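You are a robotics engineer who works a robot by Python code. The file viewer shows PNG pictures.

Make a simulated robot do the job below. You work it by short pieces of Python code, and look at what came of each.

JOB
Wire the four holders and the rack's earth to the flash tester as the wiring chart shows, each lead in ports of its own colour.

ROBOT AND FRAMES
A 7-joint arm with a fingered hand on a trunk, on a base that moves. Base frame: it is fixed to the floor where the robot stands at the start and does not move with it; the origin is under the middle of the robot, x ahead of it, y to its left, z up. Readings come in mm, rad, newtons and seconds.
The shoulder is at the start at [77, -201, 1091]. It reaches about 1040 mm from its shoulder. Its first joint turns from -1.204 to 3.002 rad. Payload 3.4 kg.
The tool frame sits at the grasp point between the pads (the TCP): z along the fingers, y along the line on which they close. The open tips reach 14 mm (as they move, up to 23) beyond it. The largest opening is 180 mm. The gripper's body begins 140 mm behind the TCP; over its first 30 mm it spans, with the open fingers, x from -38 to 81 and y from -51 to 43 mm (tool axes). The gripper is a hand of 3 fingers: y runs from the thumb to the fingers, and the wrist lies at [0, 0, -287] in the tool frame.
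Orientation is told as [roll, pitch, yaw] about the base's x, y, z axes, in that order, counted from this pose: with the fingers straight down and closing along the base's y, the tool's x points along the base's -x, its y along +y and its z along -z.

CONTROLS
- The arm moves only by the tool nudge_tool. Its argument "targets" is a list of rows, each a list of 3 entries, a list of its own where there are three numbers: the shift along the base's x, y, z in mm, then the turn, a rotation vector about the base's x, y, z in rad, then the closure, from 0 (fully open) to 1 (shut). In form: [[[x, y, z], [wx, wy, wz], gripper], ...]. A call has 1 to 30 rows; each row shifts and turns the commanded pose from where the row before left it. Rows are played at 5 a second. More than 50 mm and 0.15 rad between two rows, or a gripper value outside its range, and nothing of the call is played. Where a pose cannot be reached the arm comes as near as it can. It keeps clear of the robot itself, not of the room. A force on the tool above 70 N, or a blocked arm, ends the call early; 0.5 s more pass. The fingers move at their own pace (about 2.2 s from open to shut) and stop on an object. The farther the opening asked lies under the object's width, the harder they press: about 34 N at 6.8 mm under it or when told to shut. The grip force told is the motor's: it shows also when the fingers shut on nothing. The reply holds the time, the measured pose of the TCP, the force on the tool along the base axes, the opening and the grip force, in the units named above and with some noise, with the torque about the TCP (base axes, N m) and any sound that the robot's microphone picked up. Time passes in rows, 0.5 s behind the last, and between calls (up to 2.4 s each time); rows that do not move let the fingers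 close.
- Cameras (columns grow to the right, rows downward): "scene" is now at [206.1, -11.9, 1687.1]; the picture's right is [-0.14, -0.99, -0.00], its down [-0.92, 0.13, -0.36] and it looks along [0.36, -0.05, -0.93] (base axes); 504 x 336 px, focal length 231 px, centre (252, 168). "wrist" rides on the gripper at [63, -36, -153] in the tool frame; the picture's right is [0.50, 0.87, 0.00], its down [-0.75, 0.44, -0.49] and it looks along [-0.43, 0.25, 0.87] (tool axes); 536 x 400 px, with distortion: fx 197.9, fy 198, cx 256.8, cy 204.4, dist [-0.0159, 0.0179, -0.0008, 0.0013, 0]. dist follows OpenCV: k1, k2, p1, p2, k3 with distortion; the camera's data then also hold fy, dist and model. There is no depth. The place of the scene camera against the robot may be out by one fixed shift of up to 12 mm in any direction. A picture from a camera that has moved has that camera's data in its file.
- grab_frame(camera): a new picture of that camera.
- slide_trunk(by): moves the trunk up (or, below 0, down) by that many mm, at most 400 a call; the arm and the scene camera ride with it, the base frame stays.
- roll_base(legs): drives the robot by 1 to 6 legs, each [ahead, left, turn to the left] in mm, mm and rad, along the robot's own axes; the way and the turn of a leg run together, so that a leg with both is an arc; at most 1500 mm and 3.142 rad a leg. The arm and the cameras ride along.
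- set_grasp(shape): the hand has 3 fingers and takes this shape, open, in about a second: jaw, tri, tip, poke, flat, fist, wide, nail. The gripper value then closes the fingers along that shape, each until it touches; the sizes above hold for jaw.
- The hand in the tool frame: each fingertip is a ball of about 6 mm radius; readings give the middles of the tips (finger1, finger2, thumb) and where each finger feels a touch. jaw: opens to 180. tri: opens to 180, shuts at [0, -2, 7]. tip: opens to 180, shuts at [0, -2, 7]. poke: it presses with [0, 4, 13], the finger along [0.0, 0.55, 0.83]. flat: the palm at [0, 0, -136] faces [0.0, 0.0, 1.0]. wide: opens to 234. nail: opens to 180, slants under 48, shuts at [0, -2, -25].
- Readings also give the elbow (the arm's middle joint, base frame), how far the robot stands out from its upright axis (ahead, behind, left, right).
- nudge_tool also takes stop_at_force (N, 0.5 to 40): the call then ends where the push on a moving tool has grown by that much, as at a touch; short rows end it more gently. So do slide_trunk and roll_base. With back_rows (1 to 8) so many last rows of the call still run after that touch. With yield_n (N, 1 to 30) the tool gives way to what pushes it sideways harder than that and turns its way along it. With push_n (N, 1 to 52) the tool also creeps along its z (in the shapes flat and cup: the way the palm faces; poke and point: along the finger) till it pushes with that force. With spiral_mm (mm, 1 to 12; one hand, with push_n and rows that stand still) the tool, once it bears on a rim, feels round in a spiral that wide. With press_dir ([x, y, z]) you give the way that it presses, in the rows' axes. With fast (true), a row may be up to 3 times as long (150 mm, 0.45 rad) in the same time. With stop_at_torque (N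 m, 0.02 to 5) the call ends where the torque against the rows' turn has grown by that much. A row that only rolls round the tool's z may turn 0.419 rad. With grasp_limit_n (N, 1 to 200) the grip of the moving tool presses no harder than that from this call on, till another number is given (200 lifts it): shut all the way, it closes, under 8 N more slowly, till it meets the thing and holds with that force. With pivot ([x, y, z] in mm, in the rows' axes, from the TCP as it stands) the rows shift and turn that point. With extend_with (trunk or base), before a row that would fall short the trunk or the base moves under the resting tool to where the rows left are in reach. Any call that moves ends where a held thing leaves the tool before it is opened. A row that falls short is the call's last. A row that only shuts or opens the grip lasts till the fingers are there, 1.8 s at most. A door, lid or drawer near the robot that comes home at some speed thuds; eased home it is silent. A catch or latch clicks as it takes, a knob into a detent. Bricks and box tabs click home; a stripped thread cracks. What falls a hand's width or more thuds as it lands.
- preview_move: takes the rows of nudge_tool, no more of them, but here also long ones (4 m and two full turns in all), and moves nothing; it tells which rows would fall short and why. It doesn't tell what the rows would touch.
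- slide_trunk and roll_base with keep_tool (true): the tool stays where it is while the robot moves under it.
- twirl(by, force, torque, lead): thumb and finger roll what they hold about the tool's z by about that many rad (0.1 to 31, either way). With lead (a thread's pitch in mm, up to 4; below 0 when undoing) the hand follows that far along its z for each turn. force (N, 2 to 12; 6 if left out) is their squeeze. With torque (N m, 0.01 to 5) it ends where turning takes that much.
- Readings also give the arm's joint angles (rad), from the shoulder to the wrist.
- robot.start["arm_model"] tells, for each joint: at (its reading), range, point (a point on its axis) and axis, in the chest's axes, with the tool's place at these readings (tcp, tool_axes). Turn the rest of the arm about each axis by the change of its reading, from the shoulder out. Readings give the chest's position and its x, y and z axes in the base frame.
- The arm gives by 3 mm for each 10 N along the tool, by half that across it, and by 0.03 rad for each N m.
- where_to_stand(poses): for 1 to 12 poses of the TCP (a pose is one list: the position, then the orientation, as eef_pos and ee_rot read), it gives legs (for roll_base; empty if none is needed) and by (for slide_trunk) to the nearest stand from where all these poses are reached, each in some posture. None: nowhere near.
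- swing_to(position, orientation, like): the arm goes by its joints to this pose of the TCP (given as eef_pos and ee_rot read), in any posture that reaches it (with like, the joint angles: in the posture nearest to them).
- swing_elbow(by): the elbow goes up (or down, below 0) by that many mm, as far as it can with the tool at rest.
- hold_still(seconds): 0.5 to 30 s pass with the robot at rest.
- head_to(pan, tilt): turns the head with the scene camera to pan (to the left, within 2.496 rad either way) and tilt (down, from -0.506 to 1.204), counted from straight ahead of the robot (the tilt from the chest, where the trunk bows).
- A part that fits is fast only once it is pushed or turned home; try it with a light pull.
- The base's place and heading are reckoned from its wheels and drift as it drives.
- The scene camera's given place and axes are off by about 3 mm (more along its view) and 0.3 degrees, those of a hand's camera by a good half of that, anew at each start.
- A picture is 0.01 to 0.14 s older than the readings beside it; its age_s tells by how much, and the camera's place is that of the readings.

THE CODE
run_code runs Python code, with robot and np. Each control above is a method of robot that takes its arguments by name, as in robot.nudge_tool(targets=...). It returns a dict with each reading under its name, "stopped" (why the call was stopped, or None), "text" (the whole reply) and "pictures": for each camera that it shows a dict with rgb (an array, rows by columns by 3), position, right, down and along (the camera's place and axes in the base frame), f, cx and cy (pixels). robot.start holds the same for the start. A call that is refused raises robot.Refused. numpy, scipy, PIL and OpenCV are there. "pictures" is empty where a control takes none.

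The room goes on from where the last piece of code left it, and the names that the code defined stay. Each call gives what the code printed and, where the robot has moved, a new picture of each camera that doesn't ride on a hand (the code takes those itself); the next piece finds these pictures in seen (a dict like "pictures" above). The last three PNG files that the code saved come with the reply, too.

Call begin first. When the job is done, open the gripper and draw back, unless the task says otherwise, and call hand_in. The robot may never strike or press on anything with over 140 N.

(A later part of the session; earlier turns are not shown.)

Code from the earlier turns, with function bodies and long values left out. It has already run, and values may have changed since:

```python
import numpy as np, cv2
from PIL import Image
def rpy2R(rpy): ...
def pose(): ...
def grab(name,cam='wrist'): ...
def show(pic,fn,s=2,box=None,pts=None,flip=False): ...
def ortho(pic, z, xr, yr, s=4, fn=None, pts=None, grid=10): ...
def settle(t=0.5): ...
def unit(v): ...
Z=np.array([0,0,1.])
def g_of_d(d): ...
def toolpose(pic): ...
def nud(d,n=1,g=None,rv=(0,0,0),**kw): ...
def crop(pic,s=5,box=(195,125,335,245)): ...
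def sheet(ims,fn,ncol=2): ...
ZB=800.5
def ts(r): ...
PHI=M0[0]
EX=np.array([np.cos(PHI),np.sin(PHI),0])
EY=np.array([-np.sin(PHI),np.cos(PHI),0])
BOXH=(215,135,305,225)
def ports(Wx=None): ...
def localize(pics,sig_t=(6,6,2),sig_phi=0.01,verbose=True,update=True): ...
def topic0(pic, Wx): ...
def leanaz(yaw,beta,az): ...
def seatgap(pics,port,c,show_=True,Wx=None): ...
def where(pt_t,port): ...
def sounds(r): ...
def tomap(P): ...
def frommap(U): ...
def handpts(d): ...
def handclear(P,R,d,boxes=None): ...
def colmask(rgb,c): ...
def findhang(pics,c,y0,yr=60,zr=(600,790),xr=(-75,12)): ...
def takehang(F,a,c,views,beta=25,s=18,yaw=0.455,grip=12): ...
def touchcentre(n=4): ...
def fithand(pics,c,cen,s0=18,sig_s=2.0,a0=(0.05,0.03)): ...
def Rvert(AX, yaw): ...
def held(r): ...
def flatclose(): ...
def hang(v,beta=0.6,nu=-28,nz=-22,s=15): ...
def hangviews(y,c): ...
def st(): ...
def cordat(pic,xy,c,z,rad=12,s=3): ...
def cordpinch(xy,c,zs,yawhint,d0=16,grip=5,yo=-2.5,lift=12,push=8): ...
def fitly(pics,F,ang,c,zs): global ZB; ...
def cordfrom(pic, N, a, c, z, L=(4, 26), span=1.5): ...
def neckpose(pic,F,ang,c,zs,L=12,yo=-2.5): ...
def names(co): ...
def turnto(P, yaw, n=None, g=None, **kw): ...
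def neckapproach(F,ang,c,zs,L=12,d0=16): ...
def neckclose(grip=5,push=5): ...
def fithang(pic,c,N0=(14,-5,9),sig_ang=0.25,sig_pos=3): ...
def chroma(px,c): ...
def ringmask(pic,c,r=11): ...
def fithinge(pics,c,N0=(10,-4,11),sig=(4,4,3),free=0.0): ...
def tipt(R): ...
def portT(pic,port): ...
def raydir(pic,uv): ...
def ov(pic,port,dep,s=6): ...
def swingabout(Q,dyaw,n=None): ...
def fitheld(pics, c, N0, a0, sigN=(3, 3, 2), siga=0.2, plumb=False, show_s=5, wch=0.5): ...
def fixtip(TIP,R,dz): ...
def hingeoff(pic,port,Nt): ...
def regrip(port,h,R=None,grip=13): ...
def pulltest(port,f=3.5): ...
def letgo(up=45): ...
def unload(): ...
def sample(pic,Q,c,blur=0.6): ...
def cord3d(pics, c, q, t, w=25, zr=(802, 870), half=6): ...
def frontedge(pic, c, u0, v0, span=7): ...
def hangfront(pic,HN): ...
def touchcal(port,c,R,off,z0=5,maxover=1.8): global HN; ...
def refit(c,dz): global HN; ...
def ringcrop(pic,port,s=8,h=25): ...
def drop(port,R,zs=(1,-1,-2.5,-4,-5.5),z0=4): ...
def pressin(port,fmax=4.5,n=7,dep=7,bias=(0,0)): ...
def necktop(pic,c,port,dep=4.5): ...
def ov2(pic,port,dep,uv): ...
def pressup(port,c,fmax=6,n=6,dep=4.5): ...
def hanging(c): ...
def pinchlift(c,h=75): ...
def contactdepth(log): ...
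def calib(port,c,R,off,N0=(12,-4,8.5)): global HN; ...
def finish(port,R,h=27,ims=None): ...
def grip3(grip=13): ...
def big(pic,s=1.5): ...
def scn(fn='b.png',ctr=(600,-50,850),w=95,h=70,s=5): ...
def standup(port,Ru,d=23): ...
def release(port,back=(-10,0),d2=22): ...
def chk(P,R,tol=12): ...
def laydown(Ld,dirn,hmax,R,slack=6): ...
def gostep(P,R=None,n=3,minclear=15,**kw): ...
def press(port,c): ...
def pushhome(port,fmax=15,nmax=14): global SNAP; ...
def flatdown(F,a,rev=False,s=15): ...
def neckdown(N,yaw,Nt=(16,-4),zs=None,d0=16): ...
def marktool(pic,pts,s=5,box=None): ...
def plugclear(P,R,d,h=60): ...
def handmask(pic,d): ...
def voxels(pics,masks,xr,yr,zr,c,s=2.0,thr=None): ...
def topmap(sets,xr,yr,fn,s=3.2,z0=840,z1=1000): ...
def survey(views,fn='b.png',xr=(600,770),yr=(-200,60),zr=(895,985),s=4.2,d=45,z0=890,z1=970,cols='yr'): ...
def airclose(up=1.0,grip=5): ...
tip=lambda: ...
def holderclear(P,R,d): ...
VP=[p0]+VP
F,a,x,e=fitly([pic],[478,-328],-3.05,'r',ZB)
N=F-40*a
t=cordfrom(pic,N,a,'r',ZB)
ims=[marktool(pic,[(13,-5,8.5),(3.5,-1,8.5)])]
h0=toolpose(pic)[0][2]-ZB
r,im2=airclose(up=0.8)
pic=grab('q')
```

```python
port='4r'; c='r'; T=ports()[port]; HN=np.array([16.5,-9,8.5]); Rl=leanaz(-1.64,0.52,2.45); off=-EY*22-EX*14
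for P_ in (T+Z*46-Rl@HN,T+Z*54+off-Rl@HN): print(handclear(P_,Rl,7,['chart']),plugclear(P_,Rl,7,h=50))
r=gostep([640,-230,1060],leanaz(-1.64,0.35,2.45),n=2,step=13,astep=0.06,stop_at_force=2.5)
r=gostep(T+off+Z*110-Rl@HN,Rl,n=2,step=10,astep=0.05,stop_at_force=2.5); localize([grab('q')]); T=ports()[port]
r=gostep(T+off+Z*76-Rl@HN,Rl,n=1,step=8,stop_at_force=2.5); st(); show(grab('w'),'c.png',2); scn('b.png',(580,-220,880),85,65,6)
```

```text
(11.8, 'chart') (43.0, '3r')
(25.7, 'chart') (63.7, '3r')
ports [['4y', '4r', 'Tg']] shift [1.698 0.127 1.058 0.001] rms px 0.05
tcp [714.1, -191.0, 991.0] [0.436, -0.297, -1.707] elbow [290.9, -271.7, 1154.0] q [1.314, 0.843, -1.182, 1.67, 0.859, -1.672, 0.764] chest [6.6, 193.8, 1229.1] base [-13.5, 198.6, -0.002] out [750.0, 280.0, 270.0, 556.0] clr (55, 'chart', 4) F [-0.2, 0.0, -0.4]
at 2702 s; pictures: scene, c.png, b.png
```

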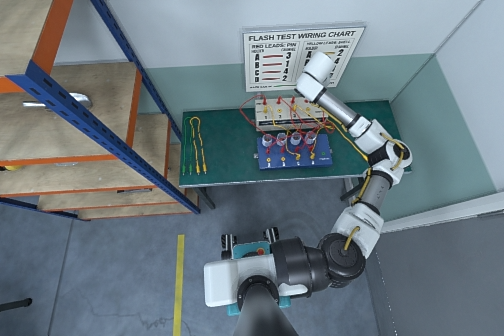

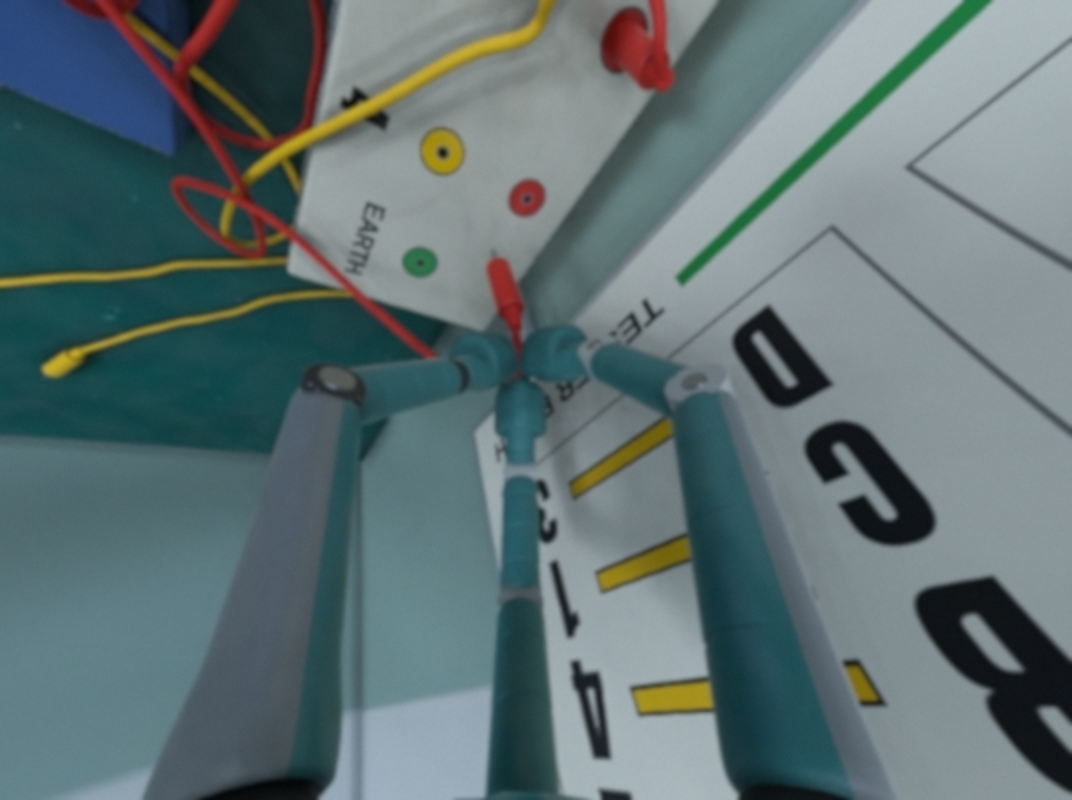

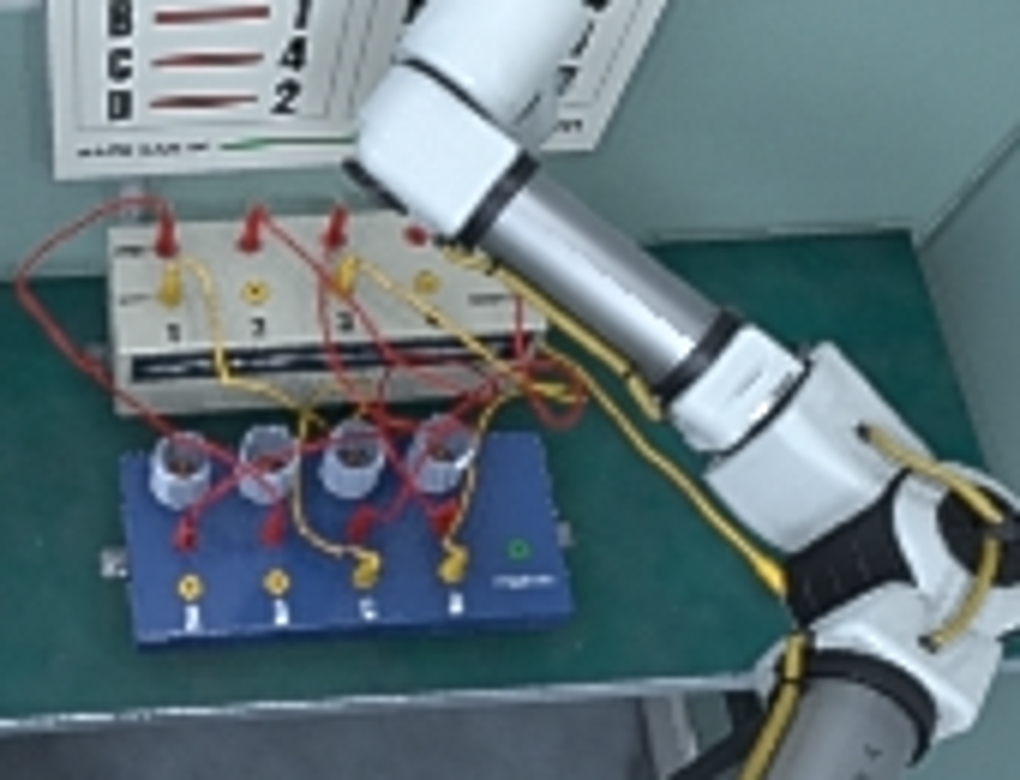

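```python
ims=calib(port,c,Rl,off,N0=tuple(HN)); sheet([cv2.resize(i,(400,400)) for i in ims],'a.png',3)
r,d,pic,im2=drop(port,Rl); sheet([cv2.resize(i,(300,300)) for i in im2],'b.png',3); Image.fromarray(cv2.resize(ov(pic,port,3.5),(500,500))).save('c.png'); st()
```

```text
hinge [ 16.7 -10.3   8.5] 0.54
model 248.8 128.6 seen [249.3 128.8]
[ 2.1  -0.02  0.1  -0.1 ]
[ 1.46  0.07  0.1  -1.6 ]
[0.21 0.48 0.7  0.1 ]
[-1.27  0.62  1.7   0.2 ]
contact at 1.3
hinge [ 16.4 -10.2  10.5] -> [ 16.5 -10.2  10.5] 0.5
[-0.51 -0.32  4.07]
[-0.12 -0.09  1.59] [0.5, 0.4, -0.5]
[-0.65 -1.32 -2.47] [0.0, -0.3, -0.8]
[-0.42  0.63 -1.22] [-1.3, -0.1, 0.1]
[ 0.86 -0.25 -4.85] [0.3, 0.6, 0.3]
[ 0.63  1.02 -3.97] [0.2, 0.2, 0.4]
tcp [727.3, -169.4, 968.9] [0.437, -0.296, -1.706] elbow [300.1, -252.0, 1147.1] q [1.29, 0.784, -1.208, 1.621, 0.822, -1.641, 0.791] chest [6.3, 193.6, 1230.1] base [-13.5, 198.6, -0.002] out [763.0, 280.0, 270.0, 539.0] clr (43, 'chart', 4) F [0.2, 0.2, 0.4]
at 2723 s; pictures: scene, a.png, b.png, c.png
```

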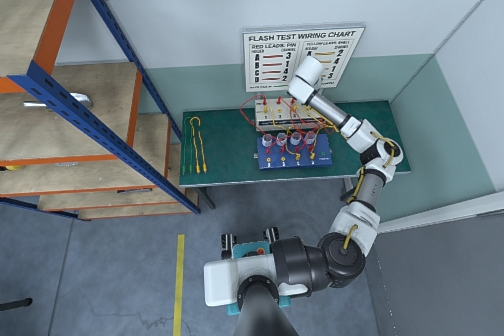

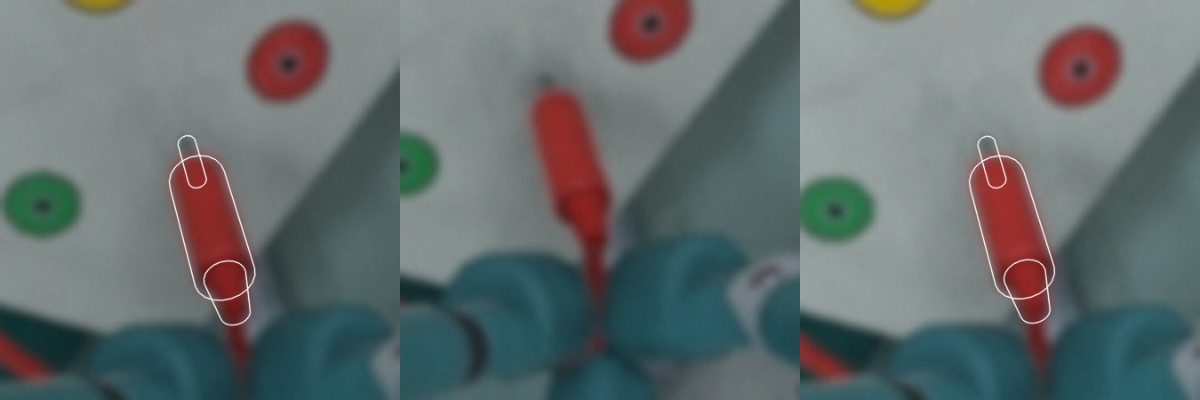

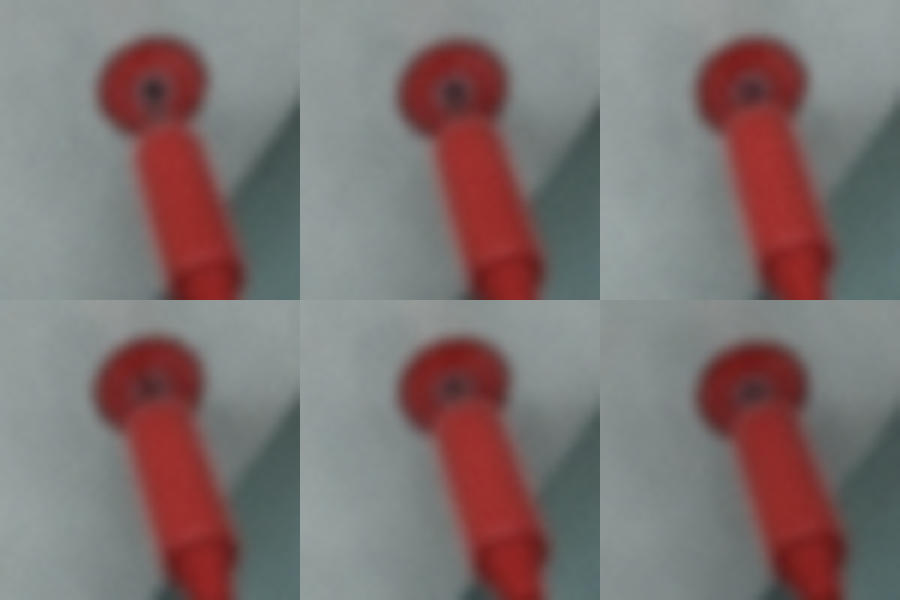

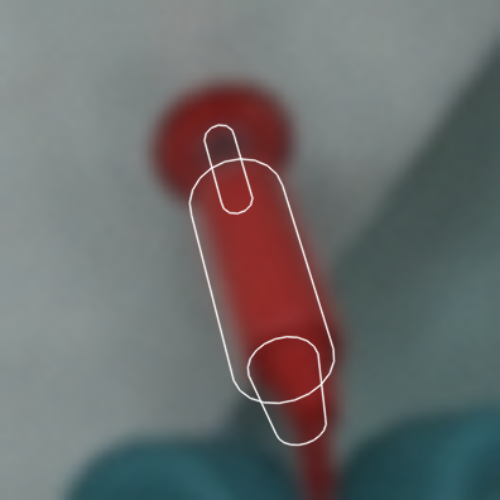

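```python
r,d,pic,ims=pressin(port,n=2,dep=4,fmax=3,bias=(-1.5,0))
r,pic,im2=pressup(port,c,n=8,dep=4.5,fmax=4); r,pic,im3=pressup(port,c,n=5,dep=6,fmax=5.5)
sheet([cv2.resize(i,(450,450)) for i in (ims[-1],im2[-1],im3[-1])],'a.png',3); st(); print(handclear(*pose(),7,['chart']))
```

```text
[-2.6  0.9 -6.4] [-0.7, -0.9, 1.0] None
[ -0.9  -0.3 -10.2] [-0.3, 0.2, -0.1] None
0 off [ 1.3 -4.4] h 61.8 [-0.3, 0.2, -0.1] None
1 off [ 0.3 -2. ] h 60.8 [-0.4, 0.2, 0.1] None
2 off [-0.8  0. ] h 59.5 [0.1, 0.3, 0.1] None
3 off [-1.3  1.7] h 57.8 [-0.2, 0.4, 0.6] None
4 off [-0.9  1.8] h 55.9 [-0.4, -0.3, 0.6] None
5 off [-0.9  2.2] h 54.2 [0.6, 0.8, 0.6] None
6 off [-0.3 -0.1] h 51.4 [-0.1, 0.0, 1.8] None
7 off [-0.2 -1.3] h 48.7 [-0.5, -0.2, 1.7] None
8 off [ 1.4 -1.6] h 47.0 [1.1, -0.4, 1.8] None
0 off [ 2.6 -3.1] h 47.0 [1.1, -0.4, 1.8] None
1 off [ 0.5 -0.9] h 47.5 [-0.4, -0.2, 1.1] None
2 off [-1.4 -0.4] h 44.8 [0.4, -0.7, 2.4] [[7.3, -0.8, 5.3], None, [3.3, -3.2, 5.9]]
3 off [-0.4 -0.4] h 43.0 [0.8, 0.1, 3.5] [[9.7, -0.3, 4.1], None, [4.3, -5.8, 4.3]]
4 off [0.5 1.2] h 40.7 [-0.4, 0.2, 3.3] [[9.2, 1.6, 2.1], None, [3.9, -5.0, 4.3]]
5 off [-2.6  1.2] h 38.7 [0.5, -1.1, 4.3] [[8.8, 1.0, 3.7], None, [4.3, -4.6, 4.0]]
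tcp [725.7, -168.0, 939.4] [0.438, -0.296, -1.709] elbow [297.2, -251.7, 1133.8] q [1.241, 0.782, -1.215, 1.614, 0.787, -1.6, 0.806] chest [5.9, 195.1, 1230.5] base [-13.5, 198.6, -0.002] out [762.0, 280.0, 270.0, 538.0] clr (44, 'chart', 4) F [0.5, -1.1, 4.3]
(14.6, 'chart')
at 2747 s; pictures: scene, a.png
```

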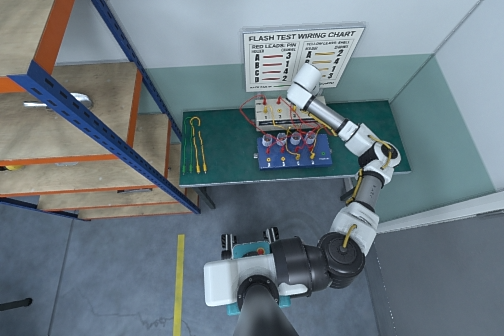

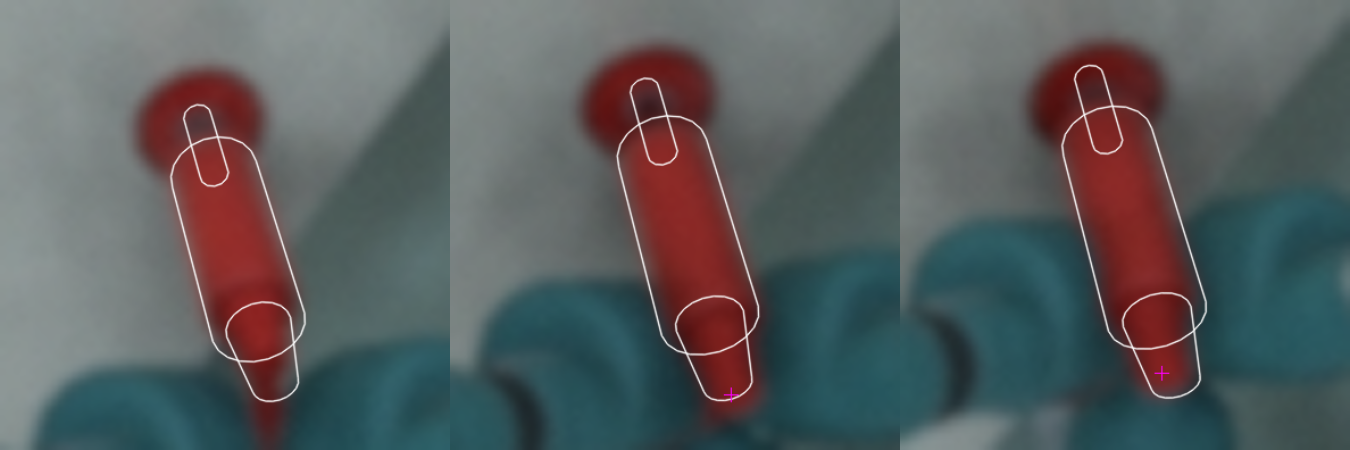

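```python
Ru=leanaz(-1.64,0.22,np.pi+PHI)
pic,im2=standup(port,Ru,d=18); sheet([cv2.resize(i,(450,450)) for i in im2],'a.png',2); st(); show(pic,'b.png',2); print(necktop(pic,c,port,6)[0])
```

```text
[-0.3, -0.6, -0.7] None
tcp [724.1, -157.8, 952.0] [0.22, 0.006, -1.637] elbow [309.9, -245.0, 1154.9] q [1.312, 0.754, -1.08, 1.391, 1.169, -1.616, 0.599] chest [5.8, 193.6, 1231.1] base [-13.5, 198.6, -0.002] out [766.0, 280.0, 270.0, 532.0] clr (20, 'chart', 4) F [-0.3, -0.6, -0.7]
[-1.335 -0.257]
at 2753 s; pictures: scene, a.png, b.png
```

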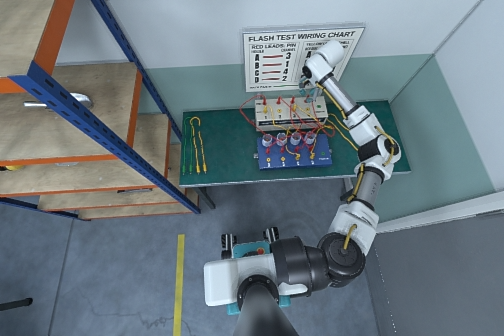

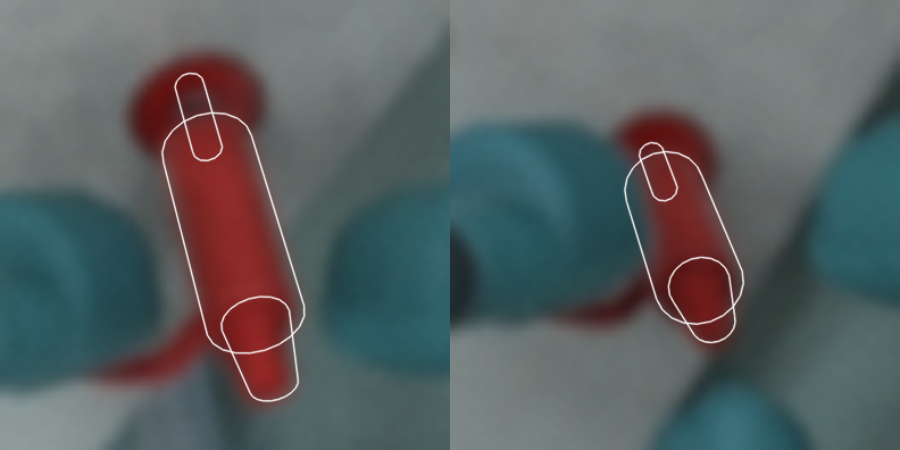

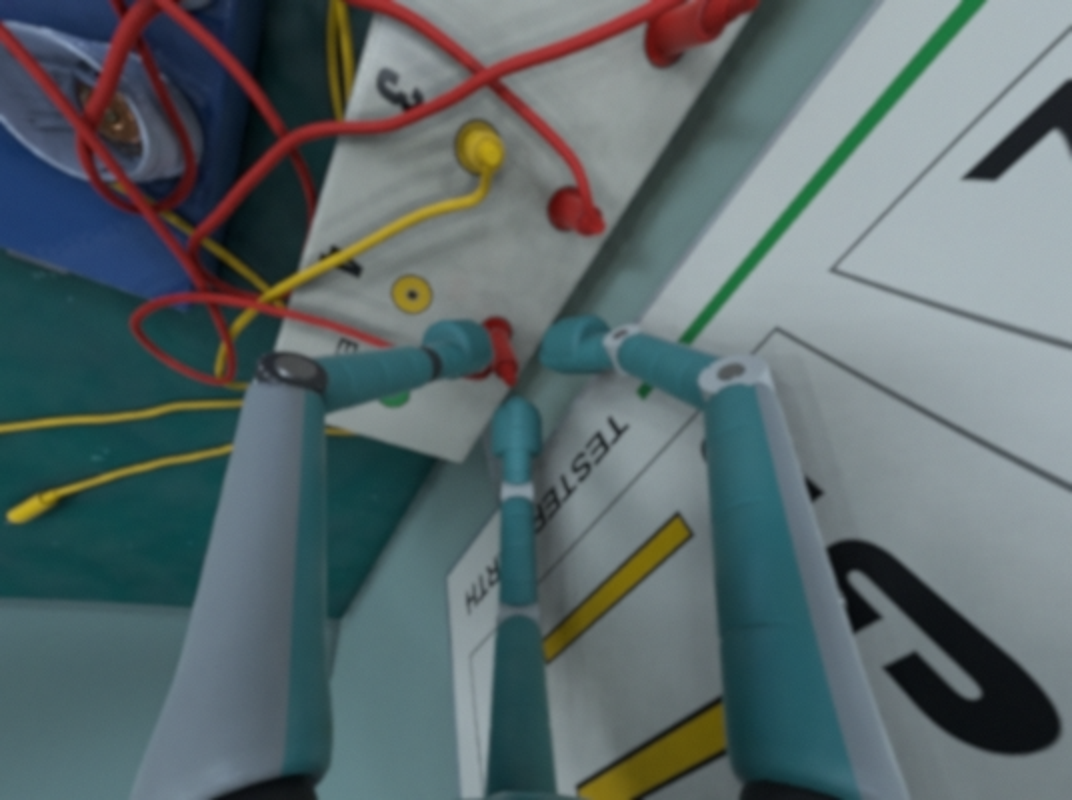

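```python
SNAP=False; ok,ims=finish(port,Ru,h=27); print(ok,SNAP); sheet([cv2.resize(i,(400,400)) for i in ims],'a.png',3)
if ok and SNAP:
    r=release(port,back=(-15,0),d2=18); pic=grab('w'); show(pic,'b.png',2); sheet(seatgap([pic],port,c),'c.png',2)
st()
```

```text
[ 0.2 -0.3 -0.2] [0.4, 0.0, -0.2]
F [-0.4, -0.6, -1.5] w 10.3 gf 13.0 tips [[8, 5, 7], [-7, 6, 7], [0, -10, 6]] touch [[5.3, 3.6, 8.0], [-4.2, 2.5, 6.3], [-0.3, -6.1, 7.3]] 
start [-0.3  0.6 26.2] [-0.3, -0.2, -0.8]
25.2/2.6 24.7/4.8 23.2/8.7 22.8/9.5 21.9/11.6 18.3/8.1* 17.8/11.6 17.6/15.0 17.2/18.1 snap True side [-1.1, -1.2] [-0.9  0.2]
True True
[-0.3, 1.1, 0.3] 
[-0.2, 0.0, -0.1] 
[-1.3, 0.7, -0.4] 
tcp [697.6, -159.0, 1002.8] [0.223, 0.005, -1.636] elbow [300.2, -262.0, 1166.1] q [1.337, 0.808, -1.014, 1.511, 1.206, -1.724, 0.639] chest [5.5, 193.8, 1230.3] base [-13.5, 198.6, -0.002] out [740.0, 280.0, 270.0, 550.0] clr (47, 'chart', 4) F [-1.3, 0.7, -0.4]
at 2783 s; pictures: scene, a.png, b.png, c.png
```

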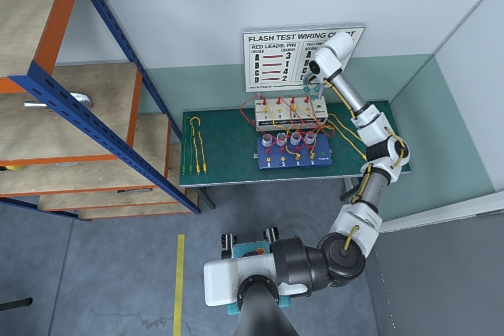

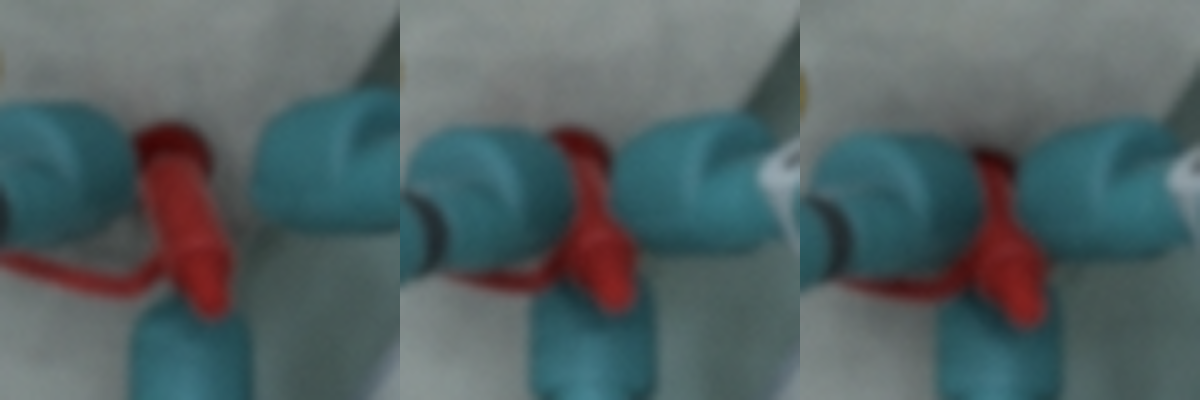

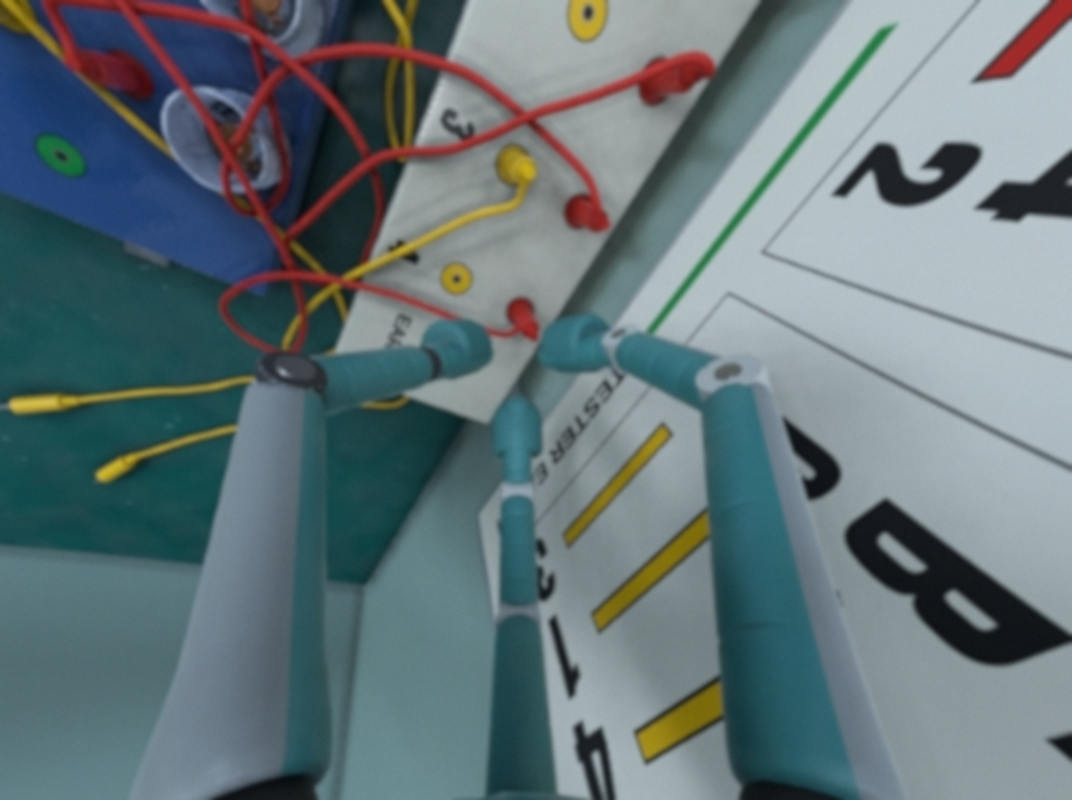

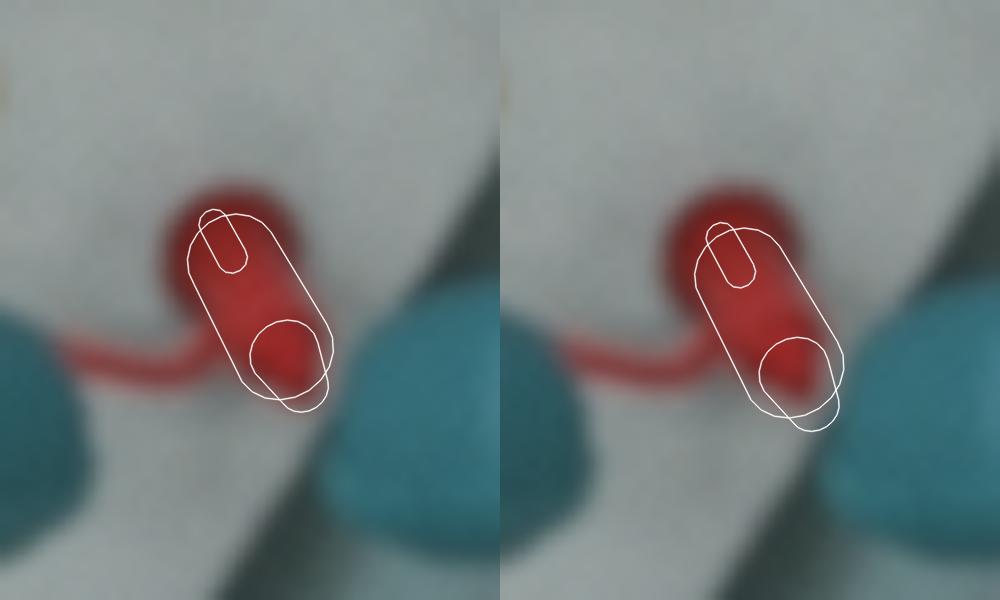

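```python
VP,sets=survey([([630,-230,1020],leanaz(-1.64,0.1,np.pi)),([660,-170,1020],leanaz(-0.8,0.2,np.pi)),([640,-130,1020],leanaz(-1.9,0.3,2.4)),([590,-60,1020],leanaz(-1.2,0.0,0)),([540,-40,1000],leanaz(-0.3,0.25,-2.6)),([560,30,1010],leanaz(-1.2,0.2,2.4))],xr=(440,770),yr=(-280,130),zr=(840,985),s=3.0,z0=840,z1=970); sheet([p_['rgb'] for p_ in VP],'a.png',3); st()
```

```text
code239:14: RuntimeWarning: invalid value encountered in cast
  idx=np.where(keep)[0]; uv=np.round(proj(pic,Q[idx])).astype(int); fw=(Q[idx]-pic['position'])@pic['along']; h_,w_=f.shape
tcp [560.7, 30.2, 1009.1] [0.09, -0.18, -1.204] elbow [327.6, -236.9, 1228.7] q [1.59, 0.737, -1.405, 2.039, 1.433, -1.803, 0.892] chest [5.7, 194.6, 1231.0] base [-13.5, 198.6, -0.002] out [630.0, 280.0, 270.0, 513.0] clr (186, 'chart', 4) F [-0.9, -0.1, 0.2]
at 2799 s; pictures: scene, b.png, a.png
```

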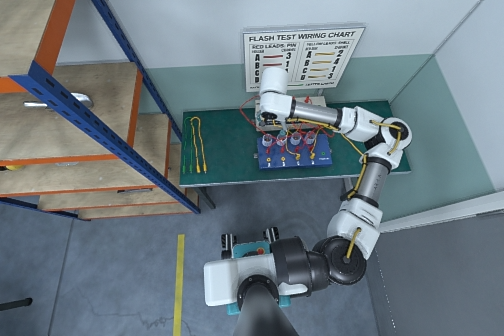

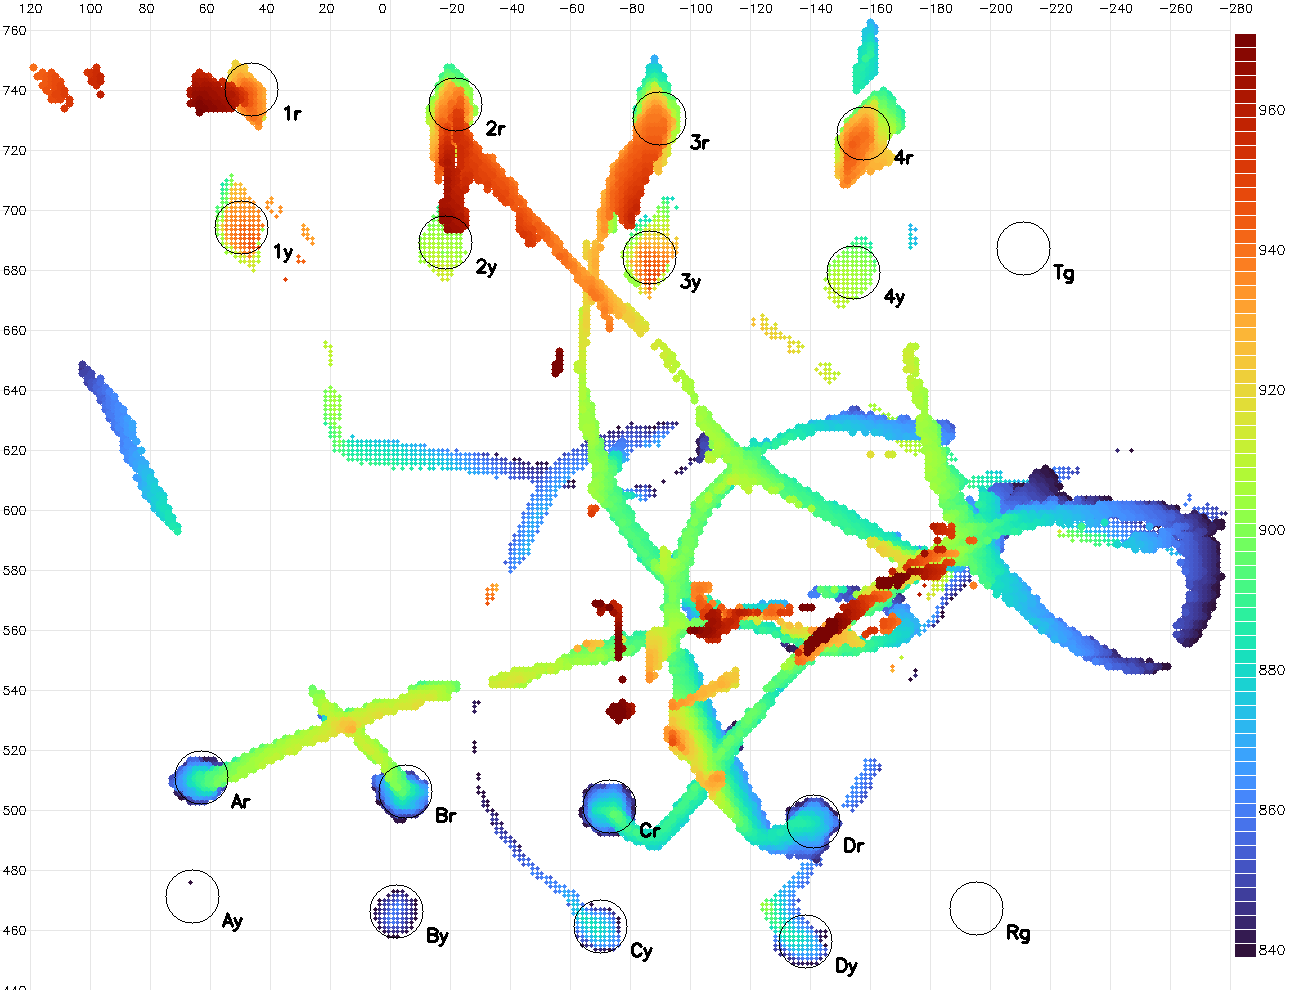

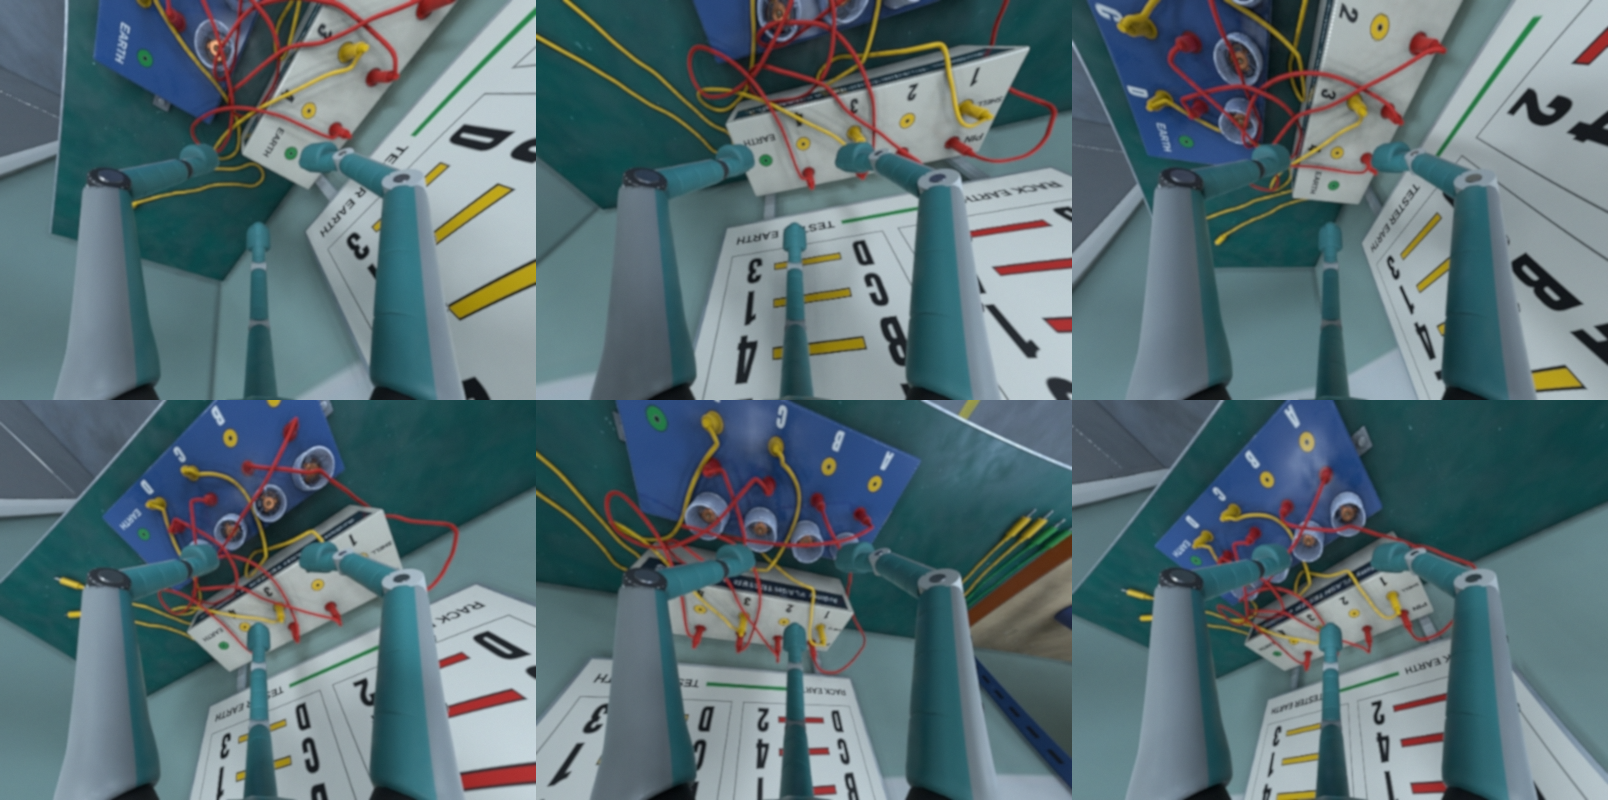

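```python
r=gostep([540,-250,1010],rpy2R([0,0,-0.2]),n=2,step=30,g=g_of_d(35)); r=gostep([515,-450,880],rpy2R([0,0,0.9]),n=2,step=25); settle(0.5); pic=grab('v')
ortho(pic,ZB+6,(420,580),(-540,-380),s=5.5,fn='a.png'); show(pic,'b.png',2); st()
```

```text
tcp [515.6, -449.1, 882.4] [0.001, -0.011, 0.895] elbow [153.8, -360.0, 1207.2] q [1.339, 1.286, -1.379, 1.344, 1.515, -1.48, -2.417] chest [3.0, 191.5, 1236.8] base [-13.5, 198.6, -0.002] out [597.0, 280.0, 270.0, 747.0] clr (127, 'sidewall', 3) F [-0.8, -0.7, 0.7]
at 2806 s; pictures: scene, a.png, b.png
```

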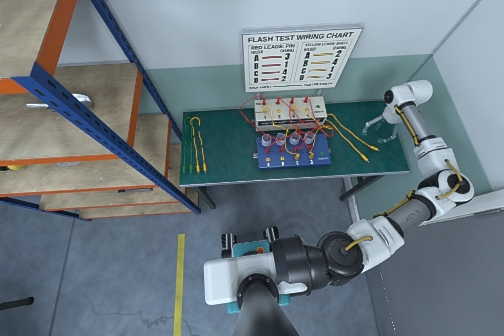

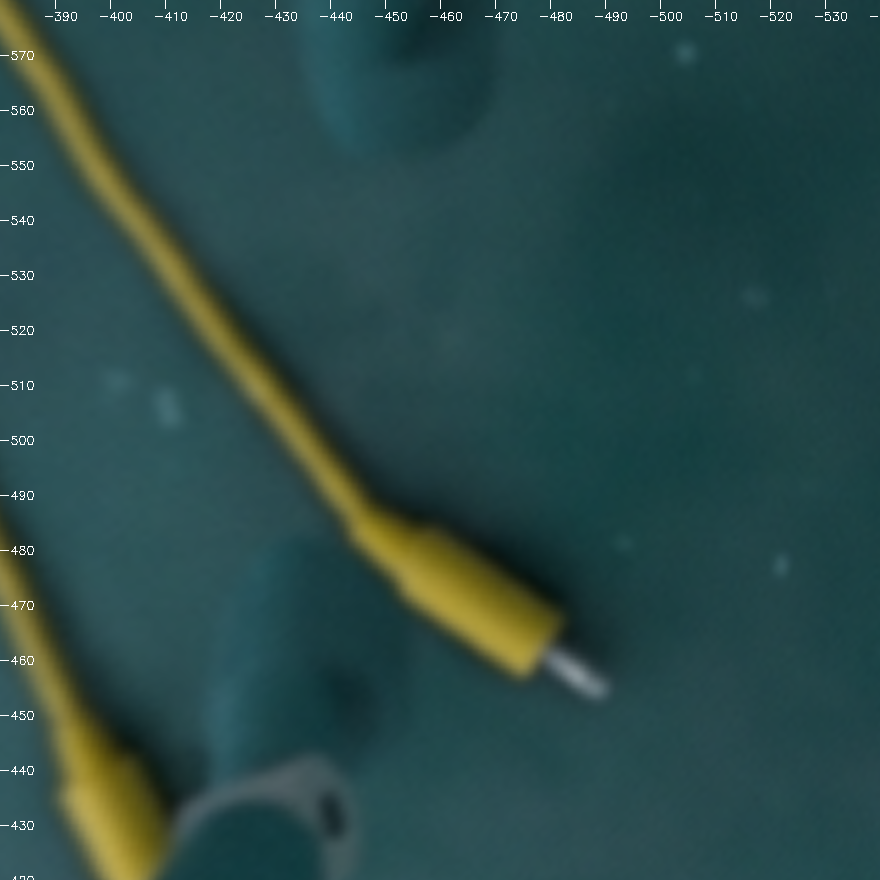

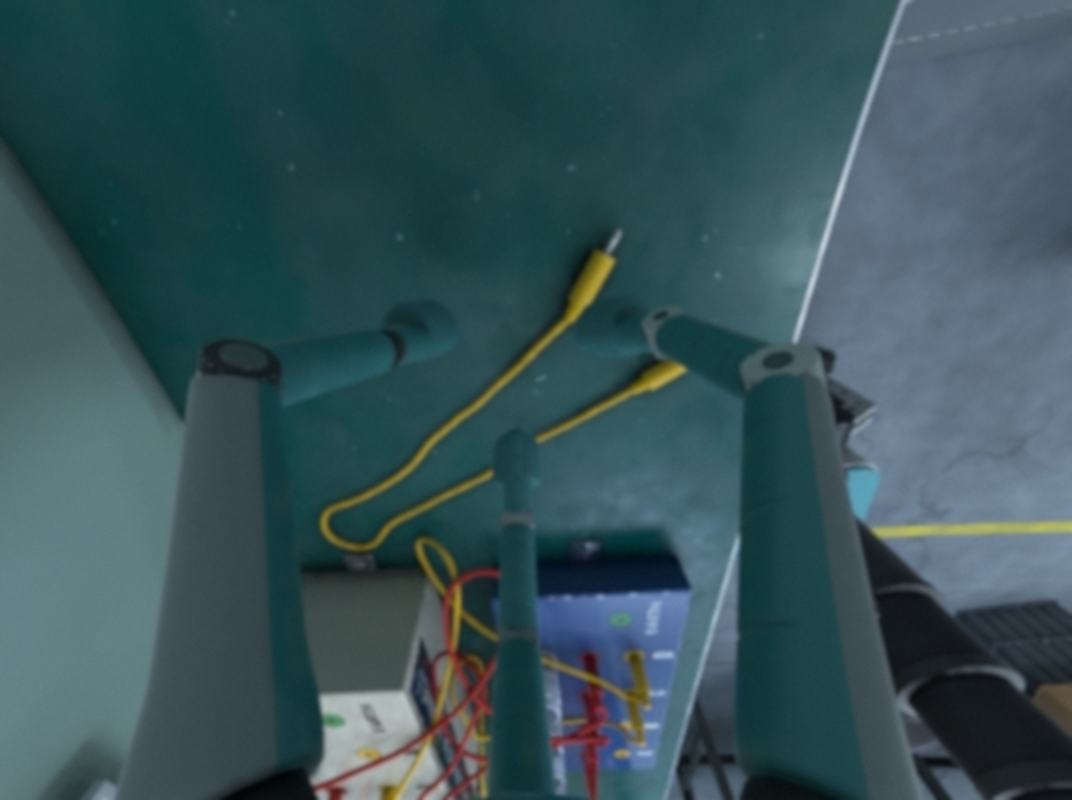

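```python
r,ims=neckapproach([462,-479],-2.17,'y',ZB,L=16); ims[-1]=marktool(grab('q'),[(13,-5,8.5),(3.5,-1,8.5)])
r,im2,ok=pinchlift('y'); print(ok); sheet([cv2.resize(i,(400,400)) for i in ims+im2],'a.png',3); st(); show(grab('w'),'b.png',2)
```

```text
plug [ 461.657 -478.794  807.   ] -2.19 e 0.41 neck [ 484.964 -446.285  807.   ] yaw 0.64
plug [ 461.764 -479.572  807.   ] -2.18 e 0.37 neck [ 484.807 -446.877  807.   ] yaw 0.64
err [0.508 0.209 6.523]
eef_pos [495.7, -434.4, 813.6] | ee_rot [0.002, -0.004, 0.638] | force [-0.1, 0.3, 1.7] | torque [0.0, 0.0, -0.02] | width 20.9 | grip_force 0.0 | fingertips [[13.5, 7.8, 6.9], [-13.9, 7.3, 6.8], [-0.2, -16.6, 7.0]] | touch [[13.7, 7.4, 14.1], [-14.2, 8.3, 14.0], [1.1, -18.4, 14.0]] | stopped stopped in row 13: the force on the tool changed by as much as was asked; the commanded pose now lies on the row's line, as far along as the tool got
err [-1.496  1.601 -1.793]
F [-0.6, -0.3, 5.9] w 20.6 gf 0.1 tips [[14, 8, 7], [-14, 7, 7], [0, -17, 7]] touch [[14.0, 7.9, 13.5], None, None] 
F [-1.9, -1.0, 6.0] w 0.2 gf 0.1 tips [[11, 8, 9], [-8, 6, 8], [0, -5, 8]] touch [[11.4, 6.8, 15.6], [-7.9, 3.9, 16.3], None] 
F [-0.8, -0.5, -0.9] w 0.2 gf 5.3 tips [[7, 6, 9], [-7, 5, 8], [1, -5, 8]] touch None 
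F [0.7, 0.0, -0.2] w 0.2 gf 4.9 tips [[8, 4, 9], [-7, 5, 8], [1, -5, 8]] touch None 
near 183 far 310
False
tcp [495.7, -436.8, 899.9] [0.001, 0.0, 0.637] elbow [129.1, -372.1, 1210.3] q [1.304, 1.353, -1.312, 1.475, 1.506, -1.522, -2.098] chest [2.7, 191.2, 1238.2] base [-13.5, 198.6, -0.002] out [554.0, 280.0, 270.0, 728.0] clr (139, 'sidewall', 3) F [0.7, 0.0, -0.2]
at 2821 s; pictures: scene, a.png, b.png
```

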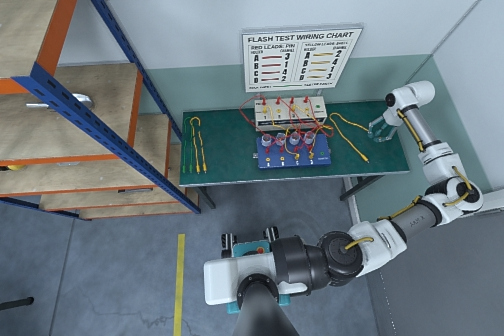

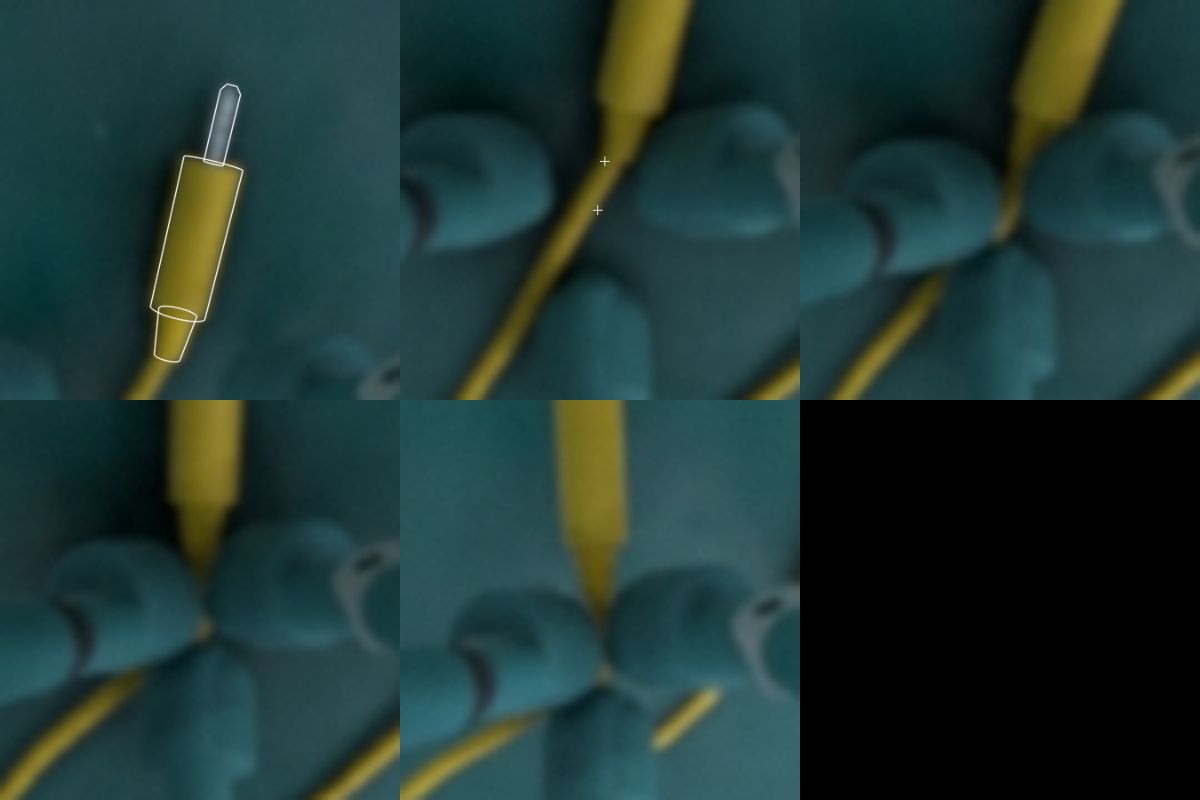

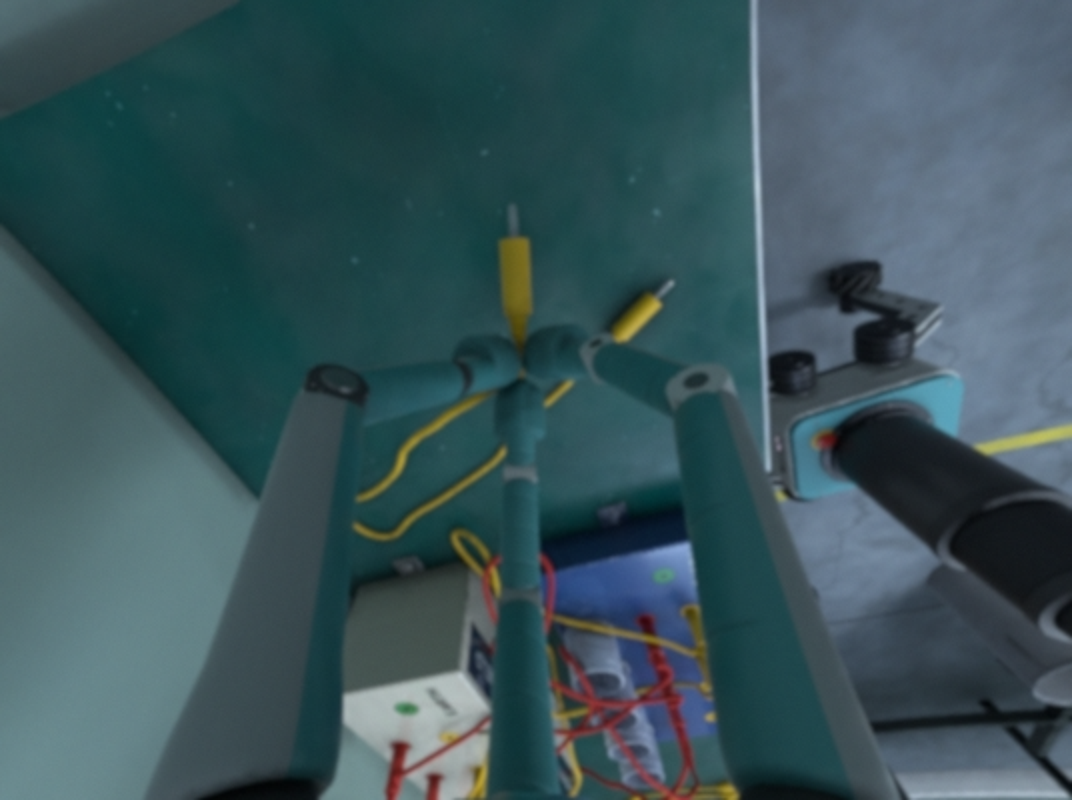

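```python
def setdown():
    h=pose()[0][2]-ZB-15; r=nud([0,0,-(h-14)],7); r=nud([0,0,-20],12,stop_at_force=2.5); ts(r)
    r=nud([0,0,1.5],2); r=nud([0,0,0],3,g=g_of_d(17)); r=settle(0.5); P_,R_=toolpose(grab('q')); r=nud([0,0,35],6); r=nud([0,0,10],2,g=g_of_d(30)); settle(0.5)
    a=R_@unit([0.87,-0.5,0]); return P_+a*54,np.arctan2(a[1],a[0])
def softpinch(N,yaw,Nt=(16.5,-4),push=2.5,up=0.0,h=62):
    r,pic=neckdown(N,yaw,Nt,d0=16); ims=[marktool(pic,[(13,-5,8.5),(3.5,-1,8.5)])]; print('h',toolpose(pic)[0][2]-ZB)
    if up: nud([0,0,up],2)
    r=nud([0,0,0],3,g=1.0,grasp_limit_n=5,**({'push_n':push} if push else {})); ts(r); ims.append(marktool(grab('q'),[(13,-5,8.5),(3.5,-1,8.5)])); r=nud([0,0,12],8); ts(r); ims.append(crop(grab('q'),5,BOXH))
    r=nud([0,0,h],8); r=settle(0.8); pic=grab('q'); sheet([cv2.resize(i,(400,400)) for i in ims+[marktool(pic,[(13,-5,8.5)])]],'a.png',4); return pic
F0,ang=setdown(); pic=grab('v'); F,a,x,e=fitly([pic],F0[:2],ang,'y',ZB); N=F-40*a; t=cordfrom(pic,N,a,'y',ZB); print(F0,ang,F,x[2],e,N,np.arctan2(-t[1],-t[0]))
ortho(pic,ZB+6,(430,550),(-510,-390),s=6,fn='c.png',pts=[F,N])
```

```text
F [0.6, 0.1, 0.2] w 0.2 gf 5.1 tips [[8, 4, 9], [-7, 5, 8], [1, -5, 8]] touch None stopped in row 11: the force on the tool changed by as much as was asked; the commanded pose now lies on the row's line, as far along as the tool got
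[ 473.134 -482.97   817.335] -1.9823915183136067 [ 474.969 -486.002  807.   ] -1.9242032933179325 0.3145975701719897 [ 488.812 -448.474  807.   ] 1.1091452071889407
at 2831 s; pictures: scene, c.png
```

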